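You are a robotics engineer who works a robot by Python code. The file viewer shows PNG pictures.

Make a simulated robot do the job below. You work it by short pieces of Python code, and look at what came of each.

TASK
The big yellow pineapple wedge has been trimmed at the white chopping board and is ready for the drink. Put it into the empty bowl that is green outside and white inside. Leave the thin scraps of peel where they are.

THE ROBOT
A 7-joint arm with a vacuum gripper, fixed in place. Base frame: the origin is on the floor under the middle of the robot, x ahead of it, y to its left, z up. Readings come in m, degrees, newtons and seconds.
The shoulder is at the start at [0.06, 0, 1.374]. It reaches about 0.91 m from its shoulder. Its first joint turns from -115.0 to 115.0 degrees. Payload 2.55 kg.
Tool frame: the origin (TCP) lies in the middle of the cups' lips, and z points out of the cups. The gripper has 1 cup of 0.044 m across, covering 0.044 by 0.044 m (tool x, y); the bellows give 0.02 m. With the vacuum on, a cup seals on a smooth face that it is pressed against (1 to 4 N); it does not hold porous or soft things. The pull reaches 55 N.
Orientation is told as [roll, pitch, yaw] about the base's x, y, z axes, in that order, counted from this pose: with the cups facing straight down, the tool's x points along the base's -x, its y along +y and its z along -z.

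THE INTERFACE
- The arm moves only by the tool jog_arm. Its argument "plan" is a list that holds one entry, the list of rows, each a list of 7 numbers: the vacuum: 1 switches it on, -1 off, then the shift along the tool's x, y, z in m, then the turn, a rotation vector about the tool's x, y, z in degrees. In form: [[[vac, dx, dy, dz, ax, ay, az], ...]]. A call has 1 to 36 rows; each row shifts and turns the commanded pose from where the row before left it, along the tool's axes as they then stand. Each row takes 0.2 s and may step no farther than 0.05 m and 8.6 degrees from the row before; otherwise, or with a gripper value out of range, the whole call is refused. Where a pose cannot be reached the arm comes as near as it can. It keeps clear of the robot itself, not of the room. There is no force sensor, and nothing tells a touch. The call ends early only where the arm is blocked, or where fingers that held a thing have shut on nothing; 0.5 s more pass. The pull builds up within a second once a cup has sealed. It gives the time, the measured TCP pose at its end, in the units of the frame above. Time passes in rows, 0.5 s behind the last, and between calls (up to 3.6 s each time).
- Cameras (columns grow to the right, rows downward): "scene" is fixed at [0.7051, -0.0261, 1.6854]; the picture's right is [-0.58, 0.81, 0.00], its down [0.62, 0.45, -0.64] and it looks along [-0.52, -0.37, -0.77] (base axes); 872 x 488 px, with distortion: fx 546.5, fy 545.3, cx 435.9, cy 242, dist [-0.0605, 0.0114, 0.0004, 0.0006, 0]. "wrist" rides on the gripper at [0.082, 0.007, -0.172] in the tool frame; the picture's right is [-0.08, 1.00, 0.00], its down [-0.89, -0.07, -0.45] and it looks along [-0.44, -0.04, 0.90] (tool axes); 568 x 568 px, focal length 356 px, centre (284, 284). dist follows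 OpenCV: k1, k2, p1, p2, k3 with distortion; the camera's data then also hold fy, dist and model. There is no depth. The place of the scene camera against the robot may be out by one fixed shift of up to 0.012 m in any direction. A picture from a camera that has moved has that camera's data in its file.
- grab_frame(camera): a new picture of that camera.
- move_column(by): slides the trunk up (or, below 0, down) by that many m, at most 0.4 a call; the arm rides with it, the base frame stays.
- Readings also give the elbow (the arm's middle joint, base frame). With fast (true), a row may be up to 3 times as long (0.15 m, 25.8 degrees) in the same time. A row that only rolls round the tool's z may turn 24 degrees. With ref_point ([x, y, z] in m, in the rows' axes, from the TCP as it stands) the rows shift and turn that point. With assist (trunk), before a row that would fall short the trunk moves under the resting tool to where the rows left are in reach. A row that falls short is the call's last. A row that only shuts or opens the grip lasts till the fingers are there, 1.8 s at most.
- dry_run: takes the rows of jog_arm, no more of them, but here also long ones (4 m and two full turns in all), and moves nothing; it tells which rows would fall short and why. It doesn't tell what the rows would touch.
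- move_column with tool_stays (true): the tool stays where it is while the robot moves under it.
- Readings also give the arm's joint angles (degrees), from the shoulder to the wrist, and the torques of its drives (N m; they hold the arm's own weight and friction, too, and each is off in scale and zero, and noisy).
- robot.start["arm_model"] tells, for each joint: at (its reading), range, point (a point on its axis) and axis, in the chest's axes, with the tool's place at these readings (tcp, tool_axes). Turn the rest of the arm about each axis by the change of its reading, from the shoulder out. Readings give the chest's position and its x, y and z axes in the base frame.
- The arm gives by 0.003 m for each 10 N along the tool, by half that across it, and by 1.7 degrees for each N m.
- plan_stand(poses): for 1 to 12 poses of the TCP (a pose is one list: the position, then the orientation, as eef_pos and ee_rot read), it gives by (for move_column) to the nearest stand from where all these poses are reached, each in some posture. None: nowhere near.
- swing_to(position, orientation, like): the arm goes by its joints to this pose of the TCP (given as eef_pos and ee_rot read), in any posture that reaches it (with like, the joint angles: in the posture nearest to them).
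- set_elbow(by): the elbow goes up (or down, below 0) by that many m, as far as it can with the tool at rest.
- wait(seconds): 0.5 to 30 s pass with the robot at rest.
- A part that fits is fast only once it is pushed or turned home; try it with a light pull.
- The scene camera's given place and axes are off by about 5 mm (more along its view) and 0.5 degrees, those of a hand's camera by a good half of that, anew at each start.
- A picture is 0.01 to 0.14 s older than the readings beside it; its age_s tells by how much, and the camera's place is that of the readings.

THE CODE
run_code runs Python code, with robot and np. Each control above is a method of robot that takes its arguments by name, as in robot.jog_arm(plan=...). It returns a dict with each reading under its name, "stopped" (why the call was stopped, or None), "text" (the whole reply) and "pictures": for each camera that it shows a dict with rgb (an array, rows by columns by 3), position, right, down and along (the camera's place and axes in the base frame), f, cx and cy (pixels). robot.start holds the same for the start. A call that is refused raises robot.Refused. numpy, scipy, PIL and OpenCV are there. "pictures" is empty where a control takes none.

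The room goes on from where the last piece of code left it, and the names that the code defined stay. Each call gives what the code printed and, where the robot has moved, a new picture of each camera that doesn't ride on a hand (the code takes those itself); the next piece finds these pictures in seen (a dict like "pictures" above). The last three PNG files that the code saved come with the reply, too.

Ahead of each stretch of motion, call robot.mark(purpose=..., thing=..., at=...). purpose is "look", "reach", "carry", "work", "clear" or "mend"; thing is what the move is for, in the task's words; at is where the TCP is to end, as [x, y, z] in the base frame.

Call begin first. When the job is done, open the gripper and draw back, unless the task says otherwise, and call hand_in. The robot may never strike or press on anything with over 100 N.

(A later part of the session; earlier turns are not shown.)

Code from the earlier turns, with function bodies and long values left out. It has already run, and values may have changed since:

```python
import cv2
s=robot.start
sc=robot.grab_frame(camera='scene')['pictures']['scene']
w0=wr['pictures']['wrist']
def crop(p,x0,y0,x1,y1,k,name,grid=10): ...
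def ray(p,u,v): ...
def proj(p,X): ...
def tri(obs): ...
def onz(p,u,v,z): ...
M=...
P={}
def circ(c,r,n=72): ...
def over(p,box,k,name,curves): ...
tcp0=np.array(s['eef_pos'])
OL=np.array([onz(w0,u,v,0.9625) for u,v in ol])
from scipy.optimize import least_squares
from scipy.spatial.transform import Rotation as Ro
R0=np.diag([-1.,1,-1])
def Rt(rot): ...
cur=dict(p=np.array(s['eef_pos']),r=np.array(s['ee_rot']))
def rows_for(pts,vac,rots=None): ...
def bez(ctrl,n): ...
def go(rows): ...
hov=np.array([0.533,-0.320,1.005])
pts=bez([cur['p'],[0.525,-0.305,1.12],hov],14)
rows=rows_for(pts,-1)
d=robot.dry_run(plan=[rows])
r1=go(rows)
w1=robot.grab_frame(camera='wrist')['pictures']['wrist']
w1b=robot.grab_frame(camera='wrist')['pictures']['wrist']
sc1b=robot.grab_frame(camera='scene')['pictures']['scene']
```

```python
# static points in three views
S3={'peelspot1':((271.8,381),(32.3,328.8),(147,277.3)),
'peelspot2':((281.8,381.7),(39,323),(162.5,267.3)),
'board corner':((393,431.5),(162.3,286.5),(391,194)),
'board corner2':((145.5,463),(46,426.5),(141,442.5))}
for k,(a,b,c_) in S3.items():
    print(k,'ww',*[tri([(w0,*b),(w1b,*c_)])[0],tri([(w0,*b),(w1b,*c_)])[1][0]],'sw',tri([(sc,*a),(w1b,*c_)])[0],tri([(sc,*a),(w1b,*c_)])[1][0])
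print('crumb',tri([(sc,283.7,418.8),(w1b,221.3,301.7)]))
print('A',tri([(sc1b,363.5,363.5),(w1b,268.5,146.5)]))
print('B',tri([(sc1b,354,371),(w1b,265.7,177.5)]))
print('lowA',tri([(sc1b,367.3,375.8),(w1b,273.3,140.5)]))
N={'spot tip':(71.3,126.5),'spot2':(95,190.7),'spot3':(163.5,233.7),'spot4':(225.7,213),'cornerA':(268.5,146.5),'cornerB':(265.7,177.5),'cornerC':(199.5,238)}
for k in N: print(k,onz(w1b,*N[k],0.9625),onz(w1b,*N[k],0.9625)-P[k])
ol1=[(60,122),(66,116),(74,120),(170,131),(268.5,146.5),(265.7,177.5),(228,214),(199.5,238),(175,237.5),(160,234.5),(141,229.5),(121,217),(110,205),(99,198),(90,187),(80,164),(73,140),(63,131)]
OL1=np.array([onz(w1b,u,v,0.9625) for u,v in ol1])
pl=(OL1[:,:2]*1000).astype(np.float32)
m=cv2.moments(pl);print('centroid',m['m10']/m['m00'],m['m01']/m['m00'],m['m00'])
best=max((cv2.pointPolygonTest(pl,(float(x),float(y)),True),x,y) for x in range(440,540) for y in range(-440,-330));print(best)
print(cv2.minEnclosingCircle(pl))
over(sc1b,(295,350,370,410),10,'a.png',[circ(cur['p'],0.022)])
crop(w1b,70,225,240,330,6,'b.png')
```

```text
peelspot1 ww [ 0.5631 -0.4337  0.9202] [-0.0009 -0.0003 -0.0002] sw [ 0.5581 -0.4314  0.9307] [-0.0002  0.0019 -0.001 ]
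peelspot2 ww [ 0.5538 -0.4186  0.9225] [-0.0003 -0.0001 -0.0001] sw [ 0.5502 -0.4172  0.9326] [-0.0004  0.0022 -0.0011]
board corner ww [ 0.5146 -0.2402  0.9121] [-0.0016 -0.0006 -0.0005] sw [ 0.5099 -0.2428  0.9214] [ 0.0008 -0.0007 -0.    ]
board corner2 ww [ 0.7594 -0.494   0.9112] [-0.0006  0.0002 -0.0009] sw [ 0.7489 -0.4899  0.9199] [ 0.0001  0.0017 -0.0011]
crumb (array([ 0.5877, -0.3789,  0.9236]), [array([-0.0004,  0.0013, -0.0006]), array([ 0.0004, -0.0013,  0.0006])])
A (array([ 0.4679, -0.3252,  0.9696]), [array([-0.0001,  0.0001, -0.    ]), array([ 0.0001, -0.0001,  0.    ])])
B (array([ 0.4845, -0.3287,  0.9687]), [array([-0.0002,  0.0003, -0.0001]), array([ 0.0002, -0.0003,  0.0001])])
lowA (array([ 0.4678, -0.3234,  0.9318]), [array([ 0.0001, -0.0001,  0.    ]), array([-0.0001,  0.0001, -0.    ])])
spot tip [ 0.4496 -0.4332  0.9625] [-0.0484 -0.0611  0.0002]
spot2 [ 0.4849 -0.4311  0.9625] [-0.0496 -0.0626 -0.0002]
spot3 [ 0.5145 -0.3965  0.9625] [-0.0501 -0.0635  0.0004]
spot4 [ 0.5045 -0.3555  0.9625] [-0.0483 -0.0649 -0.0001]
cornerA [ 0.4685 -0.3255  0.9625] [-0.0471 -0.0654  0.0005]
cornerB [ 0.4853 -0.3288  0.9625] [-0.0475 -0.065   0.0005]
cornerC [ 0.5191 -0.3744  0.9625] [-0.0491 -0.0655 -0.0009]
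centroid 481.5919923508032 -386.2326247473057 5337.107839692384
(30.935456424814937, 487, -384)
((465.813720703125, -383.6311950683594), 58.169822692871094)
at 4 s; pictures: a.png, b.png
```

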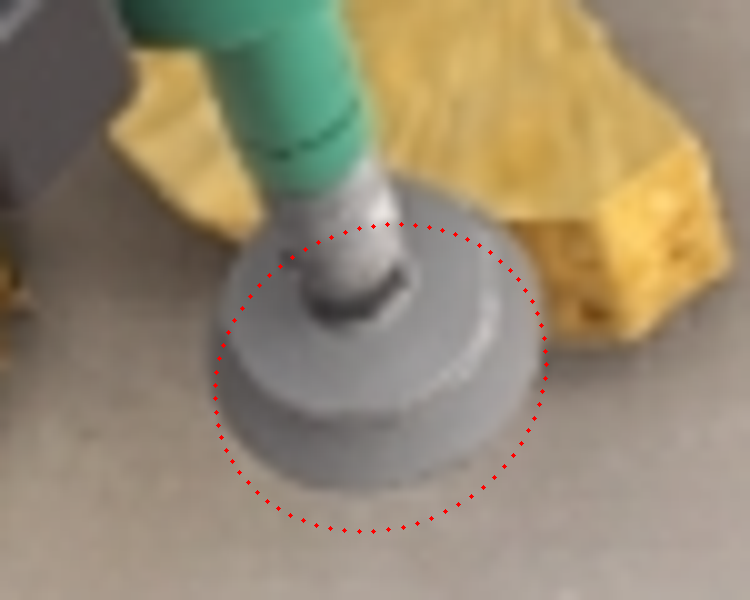

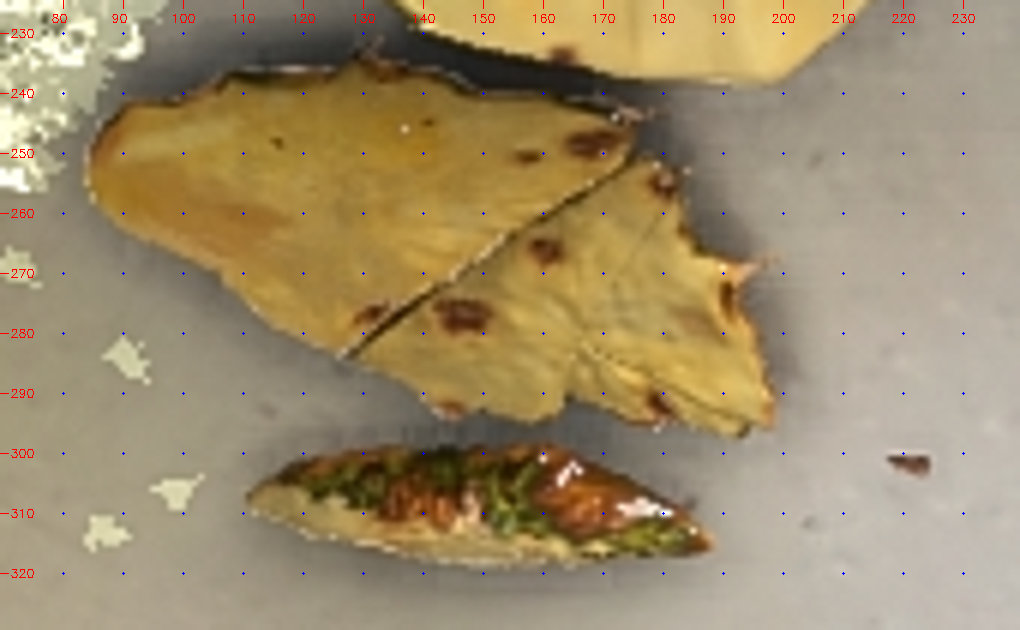

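```python
def adj(p,x):
    B=np.stack([p['right'],p['down'],p['along']],1);U,_,V=np.linalg.svd(B);B=U@V
    B2=B@Ro.from_rotvec(x[3:6]).as_matrix()
    q=dict(p);q['position']=np.array(p['position'])+B@x[:3];q['right'],q['down'],q['along']=B2.T;return q
cams={'s':sc,'w0':w0,'w1':w1b}
stat={'peelspot1':{'s':(271.8,380.7),'w0':(32.3,328.8),'w1':(146.7,277)},
'peelspot2':{'s':(281.8,381.7),'w0':(39,323),'w1':(160.3,266.2)},
'peelspot3':{'s':(292.5,377.5),'w0':(41.3,313.6),'w1':(168,248.5)},
'crumb':{'s':(283.7,418.8),'w1':(221.3,301.7)},
'tipsmall':{'s':(263.3,412),'w0':(61.3,349),'w1':(188,315.5)},
}
wed={k:{'s':M[k][0],'w0':M[k][1],'w1':N[k]} for k in N}
wed['cornerA']['s1']=(363.5,363.5);wed['cornerB']['s1']=(354,371)
wed['lowA']={'s':M['lowA'][0],'w0':M['lowA'][1],'w1':(273.3,140.5),'s1':(367.3,375.8)}
# cup-lip edge pixels
lipw=[(230+x/8-.5,225+y/8-.5) for x,y in [(104,400),(440,106),(771,400),(200,195),(680,198),(125,520),(750,505)]]
lips0=[(540+x/10-.5,310+y/10-.5) for x,y in [(142,390),(390,610),(572,450),(215,535),(520,563)]]
lips1=[(295+x/10-.5,350+y/10-.5) for x,y in [(208,350),(355,491),(540,320),(250,450),(490,435)]]
tcp1=np.array(r1['eef_pos'])
lips=[('w0',lipw,tcp0),('s',lips0,tcp0),('s',lips1,tcp1)]
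def ba(extra=None):
    ks=list(stat);kw=list(wed)
    X0=[tri([(cams[c],*uv) for c,uv in stat[k].items()])[0] for k in ks]+[P[k] for k in kw]
    x0=np.r_[np.zeros(12),-0.049,-0.064,0,0,np.ravel(X0)]
    def res(x):
        C={c:adj(p,x[:6] if c[0]=='s' else x[6:12]) for c,p in cams.items()};C['s1']=C['s']
        X=x[16:].reshape(-1,3);r=[]
        r+=list(x[:3]/[.007,.007,.009])+list(x[3:6]/np.radians(.4))+list(x[6:9]/[.002,.002,.003])+list(x[9:12]/np.radians(.25))+[x[14]/0.002]
        for i,k in enumerate(ks):
            for c,uv in stat[k].items(): r+=list((proj(C[c],X[i])[0]-uv)/0.6)
        c0=np.array([0.53,-0.32,0.96]);Rz=Ro.from_rotvec([0,0,x[15]]).as_matrix()
        for i,k in enumerate(kw):
            Y=X[len(ks)+i]
            for c,uv in wed[k].items():
                Z=Y if c in('s','w0') else c0+Rz@(Y-c0)+x[12:15]
                r+=list((proj(C[c],Z)[0]-uv)/0.7)
        for c,L,t in lips:
            for u,v in L:
                q=onz(C[c],u,v,t[2]+0.0005);r.append((np.linalg.norm(q[:2]-t[:2])-0.022)/0.001)
        return np.array(r)
    o=least_squares(res,x0,x_scale=0.001)
    sd=np.sqrt(np.diag(np.linalg.inv(o.jac.T@o.jac)))
    print(o.cost,len(o.fun),o.x[:16])
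    for i,k in enumerate(ks+kw):print(k,o.x[16+3*i:19+3*i],sd[16+3*i:19+3*i])
    return o
o=ba();cs,cw=o.x[:6],o.x[6:12]
```

```text
7.755240171108644 112 [ 0.0031 -0.0004 -0.0007 -0.0076 -0.0022  0.0022  0.0013  0.0023 -0.0029
  0.0034 -0.003   0.003  -0.0498 -0.0648 -0.0005 -0.0202]
peelspot1 [ 0.5611 -0.4332  0.9241] [0.0009 0.001  0.0021]
peelspot2 [ 0.553  -0.4205  0.9235] [0.0008 0.001  0.0021]
peelspot3 [ 0.5387 -0.4111  0.924 ] [0.0008 0.0009 0.0021]
crumb [ 0.5917 -0.3792  0.9175] [0.0009 0.0008 0.0021]
tipsmall [ 0.6023 -0.4098  0.9184] [0.0009 0.0009 0.002 ]
spot tip [ 0.5    -0.3723  0.9591] [0.0008 0.0013 0.0023]
spot2 [ 0.5365 -0.3691  0.9598] [0.0008 0.0012 0.0023]
spot3 [ 0.5667 -0.3331  0.9592] [0.0008 0.001  0.0022]
spot4 [ 0.5553 -0.2907  0.9596] [0.0008 0.0008 0.0021]
cornerA [ 0.5179 -0.2604  0.9586] [0.0007 0.0007 0.0019]
cornerB [ 0.5352 -0.2636  0.9593] [0.0007 0.0007 0.0019]
cornerC [ 0.5707 -0.3097  0.9601] [0.0008 0.0009 0.0021]
lowA [ 0.5174 -0.2586  0.92  ] [0.0008 0.0008 0.0022]
at 4 s; pictures: none, as the robot has not moved
```

```python
W1=adj(w1b,cw)
OL1=np.array([onz(W1,u,v,0.959) for u,v in ol1])
pl=(OL1[:,:2]*1000).astype(np.float32)
m=cv2.moments(pl);cen=np.array([m['m10'],m['m01']])/m['m00']
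best=max((cv2.pointPolygonTest(pl,(float(x),float(y)),True),x,y) for x in range(440,540) for y in range(-440,-330))
g=(0.45*cen+0.55*np.array(best[1:]))/1000
print(cen,best,g,cv2.pointPolygonTest(pl,tuple(map(float,g*1000)),True))
G=np.array([*g,0.951])
pts=bez([cur['p'],[*g,1.008],[*g,1.0],[*g,0.975],G],10)
print(np.array(pts))
vac=[-1]*6+[1]*4
rows=rows_for(pts,vac)+[[1,0,0,0,0,0,0]]*2
robot.mark(purpose='reach',thing='big yellow pineapple wedge',at=list(map(float,G)))
r2=go(rows)
w2=robot.grab_frame(camera='wrist')['pictures']['wrist']
over(adj(w2,cw),(0,0,568,568),2,'a.png',[OL1])
```

```text
[ 482.4307 -387.7381] (32.002724233791874, 488, -385) [ 0.4855 -0.3862] 29.842838982918604
[[ 0.5258 -0.3281  1.006 ]
 [ 0.5146 -0.3443  1.006 ]
 [ 0.5026 -0.3616  1.0046]
 [ 0.4935 -0.3747  1.0005]
 [ 0.4883 -0.3822  0.993 ]
 [ 0.4862 -0.3852  0.9828]
 [ 0.4856 -0.3861  0.9713]
 [ 0.4855 -0.3862  0.961 ]
 [ 0.4855 -0.3862  0.9537]
 [ 0.4855 -0.3862  0.951 ]]
t: 6.4
eef_pos: [0.4852, -0.3838, 0.9562]
ee_rot: [-0.4, -0.1, -0.1]
joint angles: [42.0, 78.2, -1.1, 53.9, -0.3, 49.0, -41.7]
joint torques: [-0.34, 17.13, 15.27, 9.54, 0.1, -0.73, 0.02]
elbow: [0.2941, -0.211, 1.4051]
joints allow a turn about the tool's z of: [210.0, -130.0]
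trunk travel left (down, up): [-0.926, 0.064]
chest position: [-0.0036, 0.0035, 1.3738]
chest axes: [[1.0, 0.0, 0.0032], [0.0, 1.0, -0.003], [-0.0032, 0.003, 1.0]]
at 7 s; pictures: scene, a.png
```

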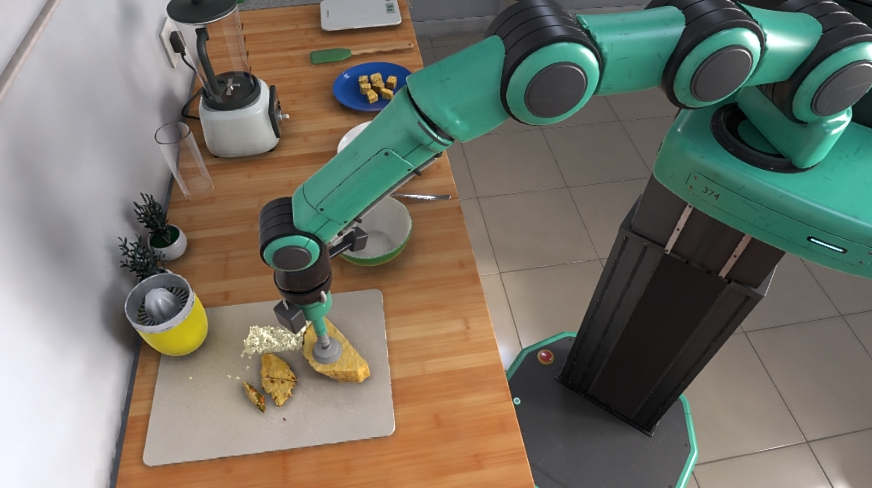

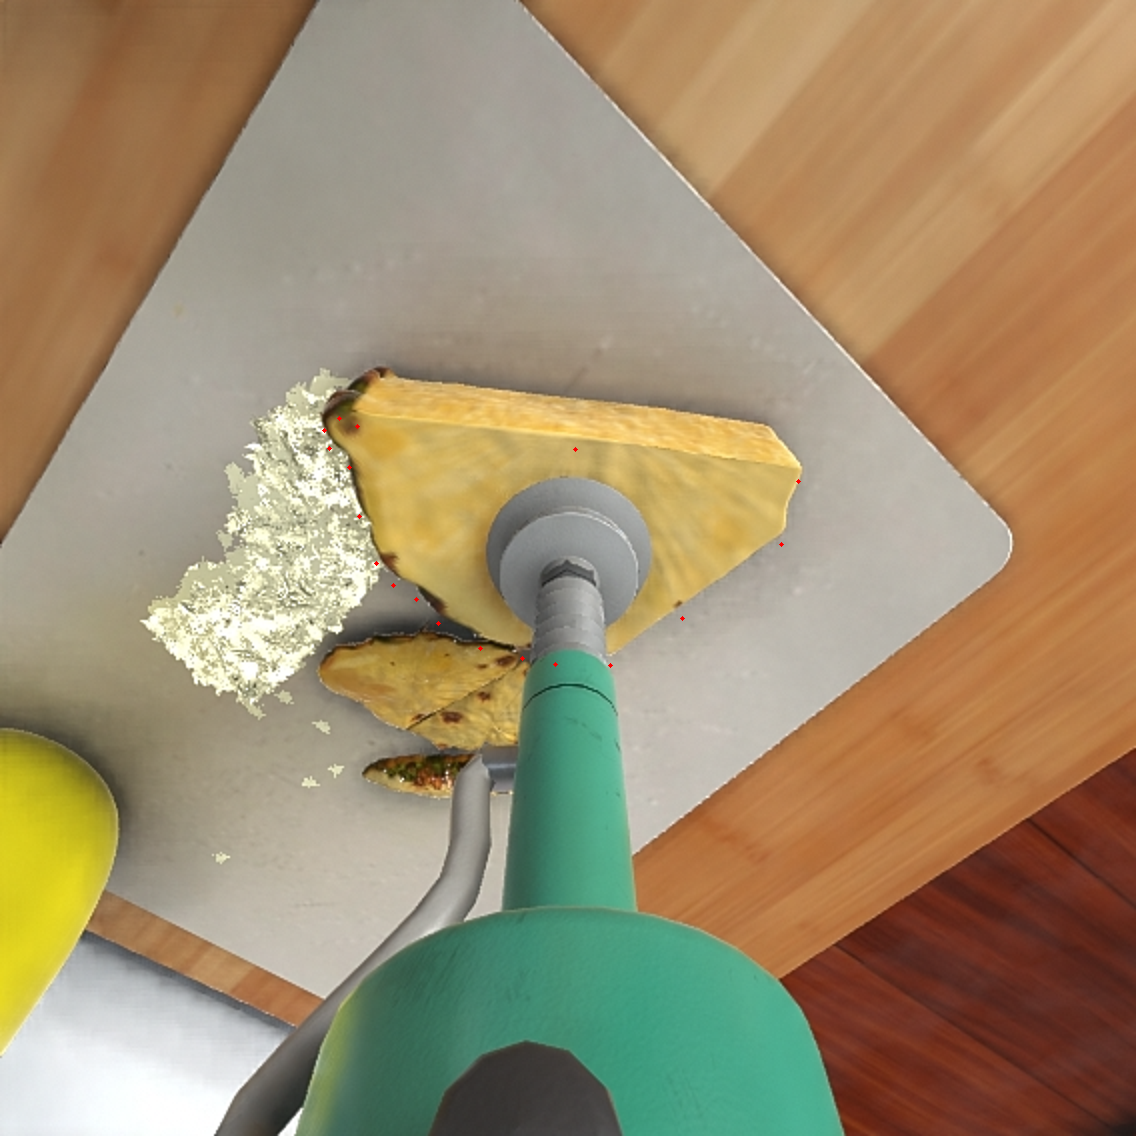

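```python
p=cur['p'].copy()
L=p+[-0.015,-0.008,0.09]
pts=bez([p,p+[0,0,0.04],p+[0,0,0.07],L],7)
robot.mark(purpose='carry',thing='big yellow pineapple wedge',at=[0.277,-0.49,0.98])
r3=go(rows_for(pts,1))
w3=robot.grab_frame(camera='wrist')['pictures']['wrist']
sc3=robot.grab_frame(camera='scene')['pictures']['scene']
crop(w3,0,0,568,568,2,'a.png',grid=0)
crop(sc3,235,240,415,400,6,'b.png')
```

```text
t: 9.2
eef_pos: [0.4721, -0.3953, 1.0397]
ee_rot: [0.1, 0.0, 0.0]
joint angles: [43.8, 65.8, -1.0, 62.2, 0.1, 53.2, -43.8]
joint torques: [-0.36, 12.35, 13.24, 8.98, 0.07, -0.13, 0.02]
elbow: [0.278, -0.2073, 1.4685]
joints allow a turn about the tool's z of: [210.0, -120.0]
trunk travel left (down, up): [-0.926, 0.064]
chest position: [-0.0024, 0.0026, 1.3737]
chest axes: [[1.0, 0.0, 0.0022], [0.0, 1.0, -0.002], [-0.0022, 0.002, 1.0]]
at 9 s; pictures: scene, a.png, b.png
```

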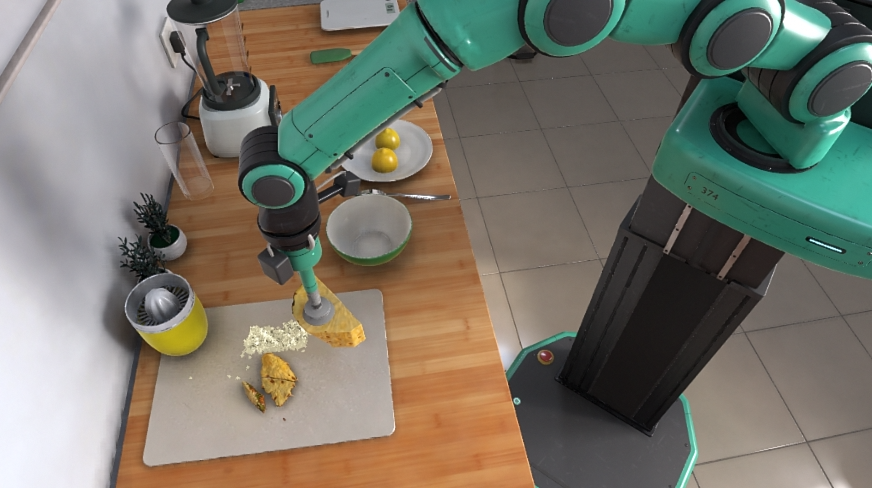

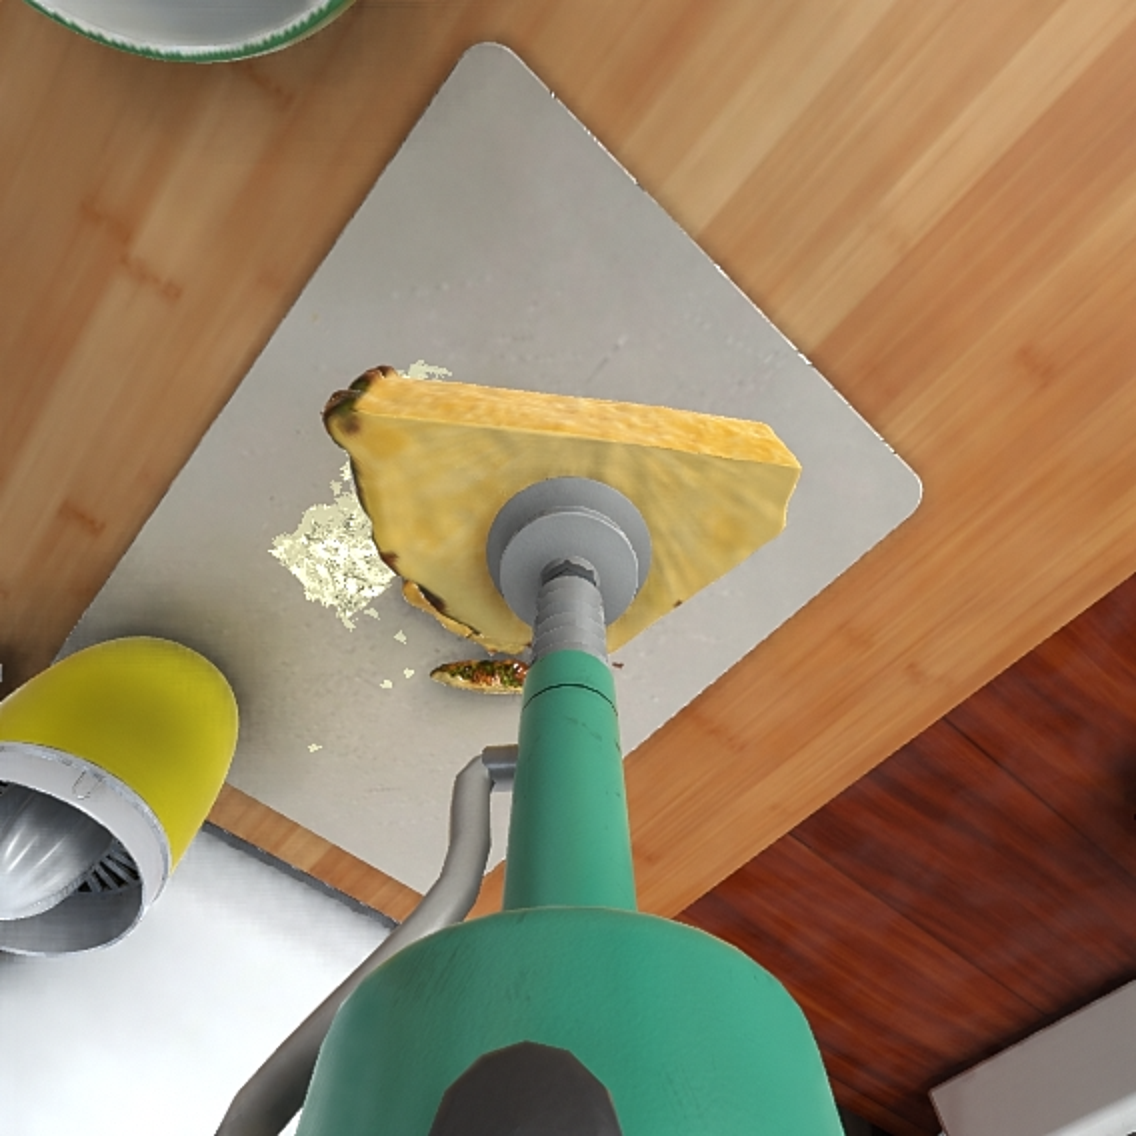

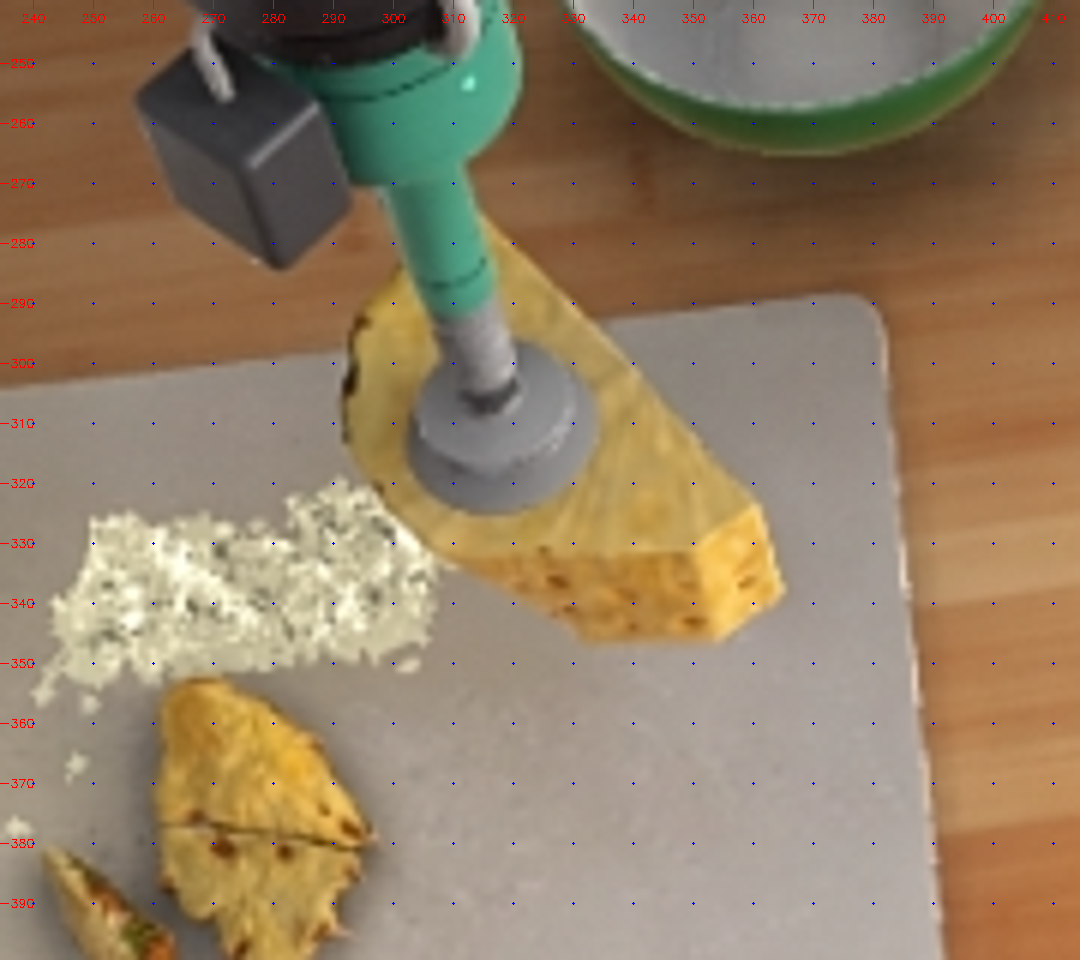

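```python
W3=adj(w3,cw);SC=adj(sc3,cs)
crop(w3,0,0,190,45,6,'a.png')
crop(w3,150,170,410,340,5,'b.png')
crop(sc3,315,180,425,275,10,'c.png')
rimw=[(13,0),(25,11),(50,24),(75,29.5),(100,31),(125,28),(150,18.5),(170,6),(177,0)]
rims=[(325.3,228),(326.8,220),(330,213),(338,205),(345,200),(355,196.2),(365,194.3),(375,194),(385,195.2),(395,198.6),(404.3,205.2),(409.5,214),(411.7,222),(410.7,230),(406,239.5),(398.3,247),(390,252),(380,256),(370,258),(360,258),(350,256),(343,253),(335,248),(328.5,240.3)]
def rres(a):
    Q=np.array([onz(SC,u,v,a[2]) for u,v in rims]+[onz(W3,u,v,a[2]) for u,v in rimw])
    return np.hypot(Q[:,0]-a[0],Q[:,1]-a[1])-a[3]
rb=least_squares(rres,[0.26,-0.49,0.98,0.073]);print(rb.x,rb.fun)
```

```text
[ 0.273  -0.4772  0.9849  0.0733] [ 0.0003  0.0003  0.0009 -0.      0.0006 -0.0003 -0.0009 -0.001  -0.0003
  0.0005  0.0008 -0.0002  0.0004  0.0003  0.0003 -0.0003 -0.0007 -0.0002
  0.0002  0.0002 -0.     -0.0005 -0.0001  0.0002 -0.0009  0.0005  0.0008
 -0.0001 -0.0005 -0.0004 -0.0003  0.0003  0.0005]
at 9 s; pictures: a.png, b.png, c.png
```

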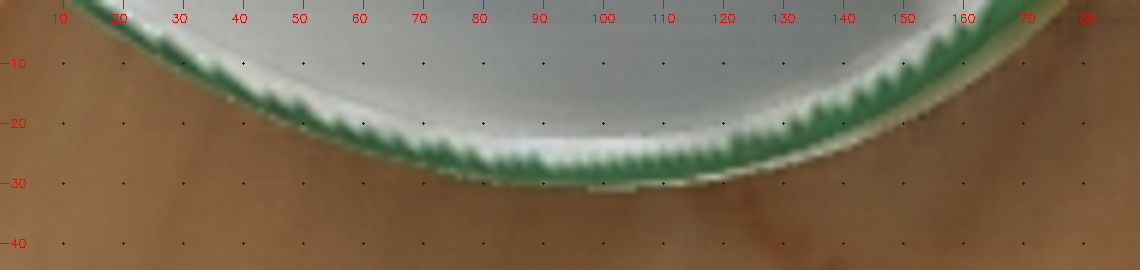

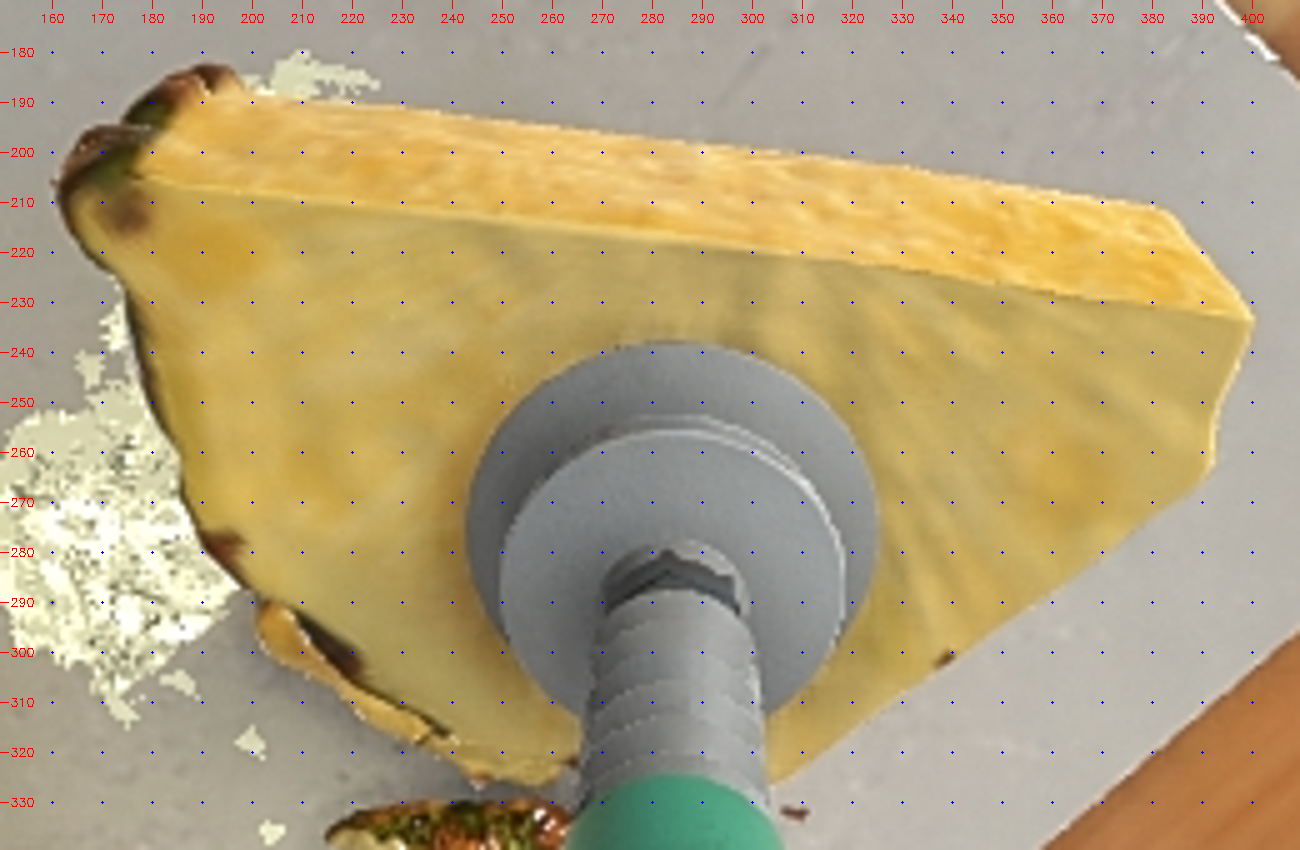

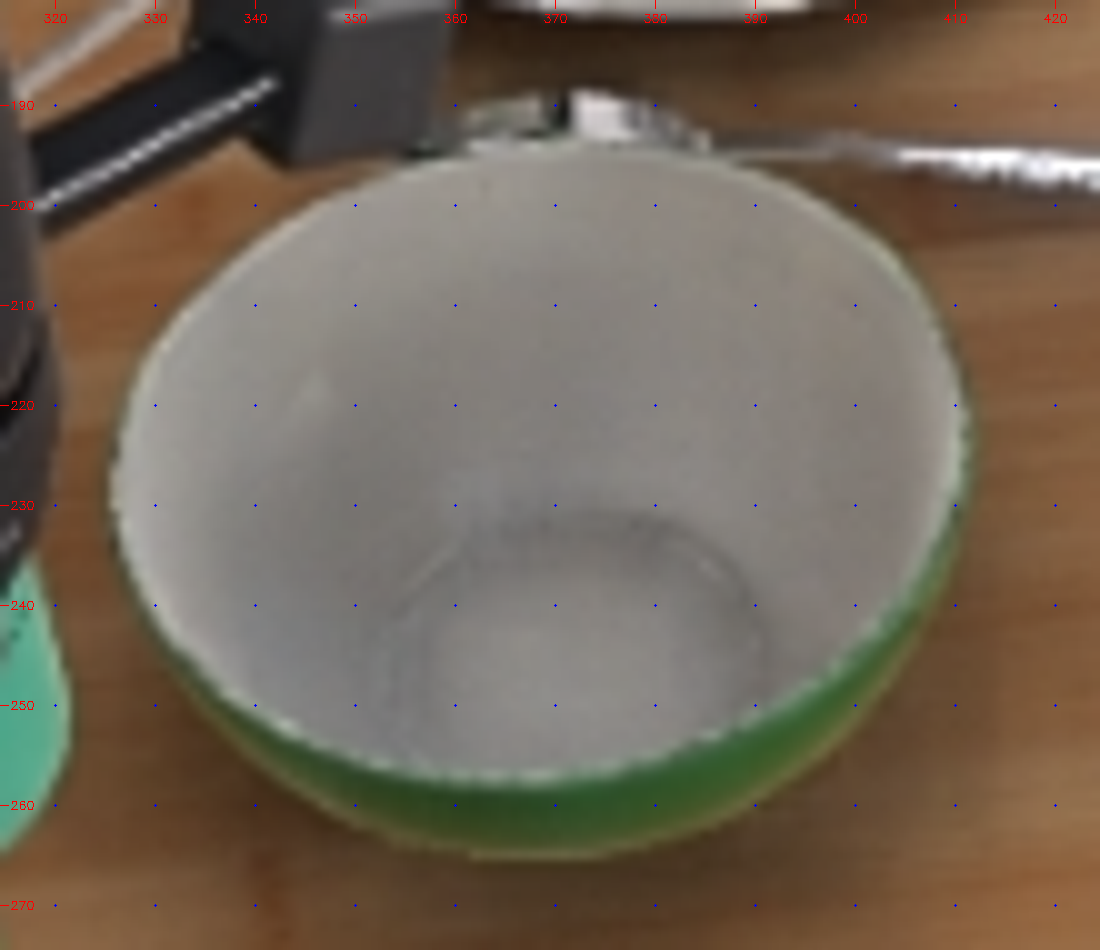

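```python
t3=np.array(r3['eef_pos']);SC0=adj(sc,cs)
N3={'spot tip':(174.5,212.5),'spot2':(194.5,278.5),'spot4':(338.5,301.3),'cornerA':(400,233.3),'cornerB':(391.5,265)}
A=np.array([onz(W3,*N3[k],t3[2])-t3 for k in N3]);print(A)
names=list(stat)+list(wed);X=dict(zip(names,o.x[16:].reshape(-1,3)))
def fit2(B,A):
    cb,ca=B[:,:2].mean(0),A[:,:2].mean(0);H=(B[:,:2]-cb).T@(A[:,:2]-ca);th=np.arctan2(H[0,1]-H[1,0],H[0,0]+H[1,1])
    R=np.array([[np.cos(th),-np.sin(th)],[np.sin(th),np.cos(th)]]);f=lambda Q:(np.atleast_2d(Q)[:,:2]-cb)@R.T+ca
    print('res',np.abs(f(B)-A[:,:2]).max());return f
f0=fit2(np.array([X[k] for k in N3]),A)
f1=fit2(np.array([onz(W1,*N[k],0.959) for k in N3]),A)
top=np.c_[f1(OL1),np.zeros(len(OL1))];print('top',top)
print('A',tri([(SC,360.7,324),(W3,400,233.3)])[0]-t3,'lowA',tri([(SC,365.3,338),(W3,383,211.5)])[0]-t3)
th=0.039
for uv in [(365.3,338),(354.5,346.3),(331,346.3)]: print('low sc',onz(SC,*uv,t3[2]-th)-t3)
for uv in [(383,211.5),(195,183)]: print('low w',onz(W3,*uv,t3[2]-th)-t3)
W0=adj(w0,cw)
print('low tip w0',f0(onz(W0,60,279.7,0.92)),'w1',f1(onz(W1,103,112,0.92)))
# bowl floor circle
fl=[(353.5,246),(356,238.5),(362,233.5),(372,230.8),(382,232.5),(388.5,238),(391,245)]
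for z in (0.91,0.92,0.93):
    Q=np.array([onz(SC,u,v,z) for u,v in fl])
    r=least_squares(lambda a:np.hypot(Q[:,0]-a[0],Q[:,1]-a[1])-a[2],[*Q[:,:2].mean(0),0.035]);print(z,r.x)
# outer silhouette tangents (radius against height along the rays)
bc=rb.x[:2]
for u,v in [(367,265.3),(350,262.5),(340,256.5),(385,262.5),(395,256.5),(403,247.5)]:
    print((u,v),[round(float(np.linalg.norm(onz(SC,u,v,z)[:2]-bc)),4) for z in (0.92,0.93,0.94,0.95,0.96,0.97,0.98)])
```

```text
[[-0.0396 -0.0508  0.    ]
 [-0.0027 -0.0479  0.    ]
 [ 0.018   0.0301  0.    ]
 [-0.0194  0.0622  0.    ]
 [-0.0019  0.0587  0.    ]]
res 0.0007775160284212018
res 0.0010321278455363708
top [[-0.0421 -0.0554  0.    ]
 [-0.0449 -0.0509  0.    ]
 [-0.0425 -0.0471  0.    ]
 [-0.0323  0.0059  0.    ]
 [-0.0193  0.0615  0.    ]
 [-0.0019  0.058   0.    ]
 [ 0.0184  0.0318  0.    ]
 [ 0.0327  0.0108  0.    ]
 [ 0.031  -0.0051  0.    ]
 [ 0.0282 -0.0144  0.    ]
 [ 0.0239 -0.0259  0.    ]
 [ 0.0147 -0.0364  0.    ]
 [ 0.0066 -0.0411  0.    ]
 [ 0.0018 -0.0467  0.    ]
 [-0.0052 -0.0501  0.    ]
 [-0.0189 -0.0517  0.    ]
 [-0.0322 -0.0513  0.    ]
 [-0.0374 -0.0554  0.    ]]
A [-0.0198  0.0622  0.0006] lowA [-0.021   0.0635 -0.0386]
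low sc [-0.0216  0.0638 -0.039 ]
low sc [-0.0025  0.06   -0.039 ]
low sc [ 0.0169  0.0331 -0.039 ]
low w [-0.0203  0.0632 -0.039 ]
low w [-0.0466 -0.0479 -0.039 ]
low tip w0 [[-0.0471 -0.0476]] w1 [[-0.0463 -0.0473]]
0.91 [ 0.2621 -0.4877  0.0343]
0.92 [ 0.2678 -0.4818  0.0338]
0.93 [ 0.2735 -0.4758  0.0334]
(367, 265.3) [0.0396, 0.0468, 0.0542, 0.0617, 0.0692, 0.0767, 0.0842]
(350, 262.5) [0.0492, 0.0533, 0.0581, 0.0635, 0.0694, 0.0757, 0.0822]
(340, 256.5) [0.0591, 0.0601, 0.0621, 0.0651, 0.0689, 0.0733, 0.0784]
(385, 262.5) [0.0415, 0.0484, 0.0555, 0.0628, 0.0701, 0.0775, 0.0849]
(395, 256.5) [0.0465, 0.0511, 0.0564, 0.0623, 0.0685, 0.075, 0.0818]
(403, 247.5) [0.0556, 0.0569, 0.0592, 0.0625, 0.0666, 0.0714, 0.0768]
at 9 s; pictures: none, as the robot has not moved
```

```python
from scipy.optimize import minimize
from scipy.spatial import ConvexHull, Delaunay
bot=np.array([[-0.0466,-0.0479],[-0.021,0.0635],[-0.0025,0.06],[0.0169,0.0331],[0.019,0.012],[0.015,-0.010],[0.005,-0.028],[-0.010,-0.040],[-0.03,-0.047]])
bot=np.c_[bot,np.full(len(bot),-th)]
Wd=np.r_[top,bot,[[-0.046,-0.055,-0.02]]]
rng=np.random.default_rng(0);Sx=rng.uniform(Wd.min(0),Wd.max(0),(60000,3));com=Sx[Delaunay(Wd).find_simplex(Sx)>=0].mean(0);print(com)
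pr=np.array([0,0.03,0.0335,0.042,0.049,0.057,0.063,0.067,0.070,0.08]);pz=np.array([0.927,0.928,0.929,0.934,0.94,0.95,0.96,0.97,0.985,1.1])
ax=np.array([0.0256,0.1114,0]);ax/=np.linalg.norm(ax);ax2=np.array([ax[1],-ax[0],0])
def rest(R,xy,Wd=Wd):
    Q=Wd@R.T;h=np.interp(np.linalg.norm(Q[:,:2]+xy,axis=1),pr,pz)-Q[:,2];return h.max(),h
for a in (-10,0,10,15,20,25,30,40,50,60,75,90):
    def F(x):
        R=(Ro.from_rotvec(ax2*x[2]*10)*Ro.from_rotvec(ax*np.radians(a))).as_matrix();return rest(R,x[:2])[0]+(R@com)[2]+0.5*x[2]**2*10
    r=min((minimize(F,rng.normal(0,0.01,3),method='Nelder-Mead',options=dict(xatol=1e-5,fatol=1e-6)) for _ in range(8)),key=lambda r:r.fun)
    R=(Ro.from_rotvec(ax2*r.x[2]*10)*Ro.from_rotvec(ax*np.radians(a))).as_matrix();z,h=rest(R,r.x[:2])
    print(a,r.x[:2],round(np.degrees(r.x[2]*10),1),'tcp z',round(z,4),'com',(R@com)+[*r.x[:2],z],np.where(z-h<0.001)[0],'top',round((Wd@R.T)[:,2].max()+z,4))
```

```text
[-0.009   0.001  -0.0188]
-10 [ 0.0216 -0.0051] 0.6 tcp z 0.9951 com [ 0.0159 -0.0047  0.975 ] [18 19 20] top 1.0005
0 [ 0.0247 -0.0063] 2.1 tcp z 0.991 com [ 0.0158 -0.0046  0.9722] [18 20] top 0.9931
10 [ 0.0304 -0.0084] -0.4 tcp z 0.9861 com [ 0.0183 -0.0068  0.9692] [18 20] top 0.9922
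15 [ 0.033  -0.0095] 0.4 tcp z 0.9832 com [ 0.0196 -0.0074  0.9674] [18 20] top 0.992
20 [ 0.0346 -0.01  ] 1.1 tcp z 0.9801 com [ 0.0199 -0.0075  0.9655] [10 18 20] top 0.9923
25 [ 0.0331 -0.0094] 1.6 tcp z 0.977 com [ 0.0172 -0.0065  0.9638] [10 18 20] top 0.9923
30 [ 0.0322 -0.0091] 1.8 tcp z 0.974 com [ 0.0153 -0.006   0.9622] [10 18 20] top 0.992
40 [ 0.0287 -0.0089] 0.2 tcp z 0.9684 com [ 0.0099 -0.0057  0.9598] [10 18 20 22 23] top 0.9896
50 [ 0.0221 -0.0079] -1.9 tcp z 0.9651 com [ 0.0022 -0.0046  0.96  ] [18 20 22 23] top 0.9919
60 [ 0.0241 -0.0065] -1.8 tcp z 0.9612 com [ 0.0036 -0.003   0.9596] [ 7  8 10 20 22 23] top 0.991
75 [ 0.0101 -0.0028] 2.4 tcp z 0.9579 com [-0.0101  0.0006  0.9616] [ 8  9 18 20] top 0.9916
90 [ 0.0003 -0.0017] 1.0 tcp z 0.9584 com [-0.0183  0.0014  0.9674] [ 8  9 18 20] top 0.9941
at 9 s; pictures: none, as the robot has not moved
```

```python
tilt=21
Rw=Ro.from_rotvec(ax*np.radians(tilt))
xy=bc+[0.033,-0.0093]
H=np.array([*xy,1.03]);p=cur['p'].copy()
n=12
pts=bez([p,p+[-0.04,-0.02,0.03],[xy[0]+0.01,xy[1]+0.005,1.08],H],n)
rots=[Ro.from_rotvec(ax*np.radians(tilt)*(t*t*(3-2*t))).as_euler('xyz',degrees=True) for t in np.linspace(0,1,n+1)[1:]]
for q,r in zip(pts,rots):
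    Q=Ro.from_euler('xyz',r,degrees=True).apply(Wd)+q;print(q,r,round(Q[:,2].min(),3),round(np.linalg.norm(Q[:,:2]-bc,axis=1).max(),3))
rows=rows_for(pts,1,rots)
print(robot.dry_run(plan=[rows_for(pts+[[*xy,1.0],[*xy,0.97]],1,rots+[rots[-1]]*2)])['text'])
```

```text
[ 0.4697 -0.3965  1.0414] [0.0925 0.4027 0.0003] 1.002 0.247
[ 0.462  -0.4005  1.046 ] [0.3485 1.516  0.0046] 1.007 0.238
[ 0.4485 -0.4076  1.0522] [0.7356 3.1978 0.0205] 1.012 0.223
[ 0.4288 -0.4183  1.0584] [1.2229 5.3057 0.0567] 1.018 0.201
[ 0.4043 -0.4318  1.063 ] [1.7799 7.6974 0.1197] 1.022 0.173
[ 0.3778 -0.4465  1.0649] [ 2.377  10.2304  0.2128] 1.023 0.143
[ 0.3526 -0.4606  1.063 ] [ 2.9836 12.7622  0.3337] 1.021 0.115
[ 0.332  -0.4721  1.0574] [ 3.5675 15.1508  0.4746] 1.015 0.092
[ 0.3177 -0.4801  1.0492] [ 4.0929 17.2543  0.6212] 1.007 0.077
[ 0.3099 -0.4844  1.0401] [ 4.5207 18.9314  0.7541] 0.998 0.068
[ 0.3067 -0.4861  1.0329] [ 4.8086 20.0411  0.8502] 0.99 0.066
[ 0.306  -0.4865  1.03  ] [ 4.9138 20.4423  0.8865] 0.988 0.066
would fall short: row 3, 4, 5, 6, 7, 8, 9, 11 (row 3: joint 6 at its end (1 is at the shoulder); short by 0.008 m and 1.0 degrees; the last pose is in reach with the trunk moved by -0.3 m; with assist the robot looks for a place from which the rows are in reach)
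at 9 s; pictures: scene
```

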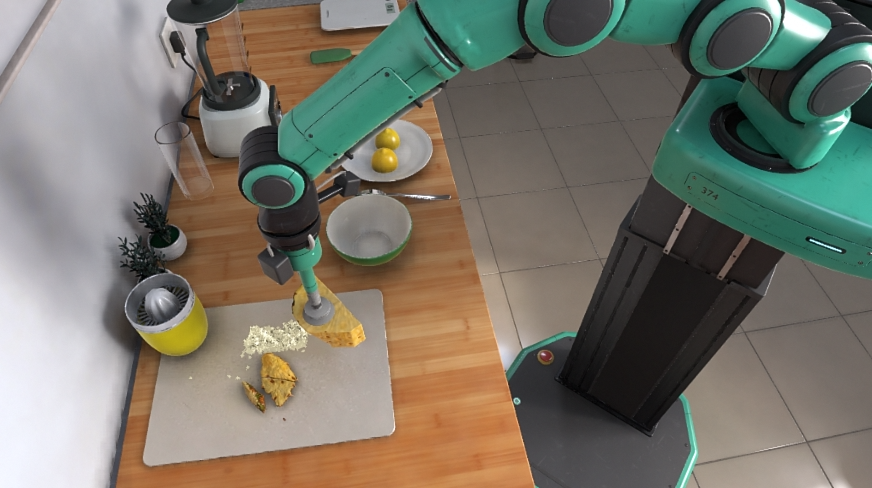

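```python
ss=lambda t:np.clip(t,0,1)**2*(3-2*np.clip(t,0,1))
def plan_carry(yaw,n=14):
    Rz=Ro.from_euler('z',yaw,degrees=True)
    xy=bc+Rz.apply([0.033,-0.0093,0])[:2]
    H=np.array([*xy,1.03]);p=cur['p'].copy()
    pts=bez([p,p+[-0.045,-0.02,0.02],[xy[0]+0.01,xy[1]+0.004,1.07],H],n)
    rots=[(Ro.from_euler('z',yaw*ss(t),degrees=True)*Ro.from_rotvec(ax*np.radians(tilt)*ss((t-0.3)/0.7))).as_euler('xyz',degrees=True) for t in np.linspace(0,1,n+1)[1:]]
    return xy,pts,rots
for yaw in (20,30,40,50,60):
    xy,pts,rots=plan_carry(yaw)
    print(yaw,robot.dry_run(plan=[rows_for(pts+[[*xy,1.0],[*xy,0.97],[*xy,1.02],[*xy,1.06],[*xy,1.1]],1,rots+[rots[-1]]*5)])['text'])
```

```text
20 would fall short: row 9, 11, 13, 18, 19 (row 9: joint 3, 6 at its end (1 is at the shoulder); short by 0.01 m and 2.0 degrees; another posture of the arm reaches the last pose; with assist the robot looks for a place from which the rows are in reach)
30 would fall short: row 11, 13, 18, 19 (row 11: joint 6 at its end (1 is at the shoulder); short by 0.008 m and 3.0 degrees; another posture of the arm reaches the last pose; with assist the robot looks for a place from which the rows are in reach)
40 every row is in reach
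50 every row is in reach
60 every row is in reach
at 9 s; pictures: scene
```

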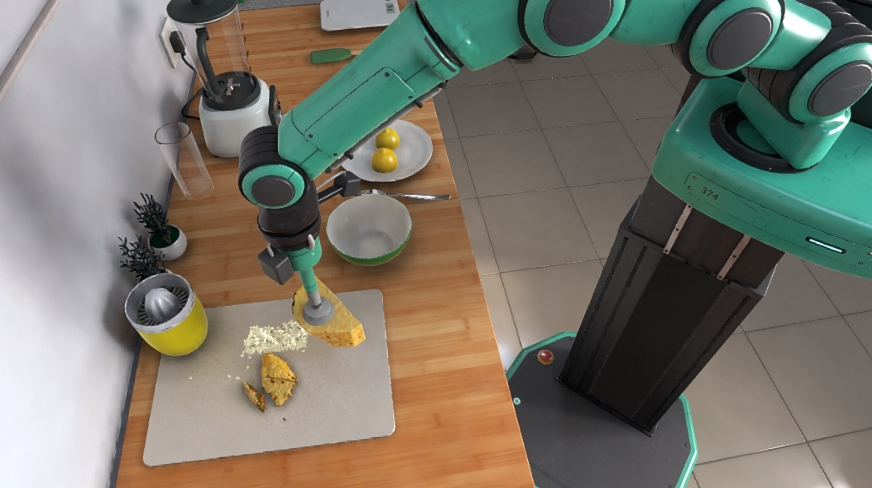

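```python
xy,pts,rots=plan_carry(50)
for q,r in zip(pts,rots):
    Q=Ro.from_euler('xyz',r,degrees=True).apply(Wd)+q;print(q,r,round(Q[:,2].min(),3),round(np.linalg.norm(Q[:,:2]-bc,axis=1).max(),3))
rows=rows_for(pts,1,rots)
robot.mark(purpose='carry',thing='big yellow pineapple wedge',at=[float(xy[0]),float(xy[1]),0.98])
r4=go(rows)
w4=robot.grab_frame(camera='wrist')['pictures']['wrist']
sc4=robot.grab_frame(camera='scene')['pictures']['scene']
W4=adj(w4,cw)
over(W4,(0,0,568,568),2,'a.png',[circ([*bc,0.985],0.0733),circ([*bc,0.929],0.0335)])
over(adj(sc4,cs),(300,160,440,280),8,'b.png',[circ([*bc,0.985],0.0733)])
```

```text
[ 0.4701 -0.3962  1.0406] [0.     0.     0.7289] 1.002 0.248
[ 0.464  -0.3988  1.0429] [0.     0.     2.7697] 1.004 0.241
[ 0.4535 -0.4031  1.0463] [0.     0.     5.9038] 1.007 0.23
[ 0.4384 -0.409   1.0501] [0.     0.     9.9125] 1.011 0.213
[ 0.4191 -0.4162  1.0537] [ 0.0889  0.3869 14.5776] 1.015 0.192
[ 0.3968 -0.4243  1.0563] [ 0.4179  1.8177 19.6859] 1.017 0.168
[ 0.3736 -0.4326  1.0574] [ 0.934   4.0573 25.0331] 1.017 0.143
[ 0.3515 -0.4403  1.0563] [ 1.5806  6.8444 30.4152] 1.016 0.119
[ 0.3326 -0.4469  1.0532] [ 2.3027  9.9174 35.6226] 1.012 0.098
[ 0.3183 -0.4519  1.0482] [ 3.0448 13.0149 40.4349] 1.006 0.083
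[ 0.309  -0.4551  1.0421] [ 3.7473 15.8759 44.6189] 1.0 0.073
[ 0.3039 -0.4569  1.0362] [ 4.3434 18.2402 47.9279] 0.994 0.068
[ 0.3018 -0.4577  1.0317] [ 4.7584 19.8486 50.1042] 0.989 0.066
[ 0.3013 -0.4579  1.03  ] [ 4.9138 20.4423 50.8865] 0.988 0.066
t: 13.2
eef_pos: [0.3001, -0.4567, 1.0308]
ee_rot: [4.8, 20.5, 50.9]
joint angles: [51.7, 55.1, 7.0, 78.4, -30.6, 44.5, -78.7]
joint torques: [10.24, 9.16, 10.46, 7.08, -0.22, 0.2, -0.02]
elbow: [0.2365, -0.2231, 1.5068]
joints allow a turn about the tool's z of: [250.0, -90.0]
trunk travel left (down, up): [-0.926, 0.064]
chest position: [-0.0001, 0.005, 1.3742]
chest axes: [[1.0, 0.0, -0.0007], [0.0, 1.0, -0.0039], [0.0007, 0.0039, 1.0]]
at 13 s; pictures: scene, a.png, b.png
```

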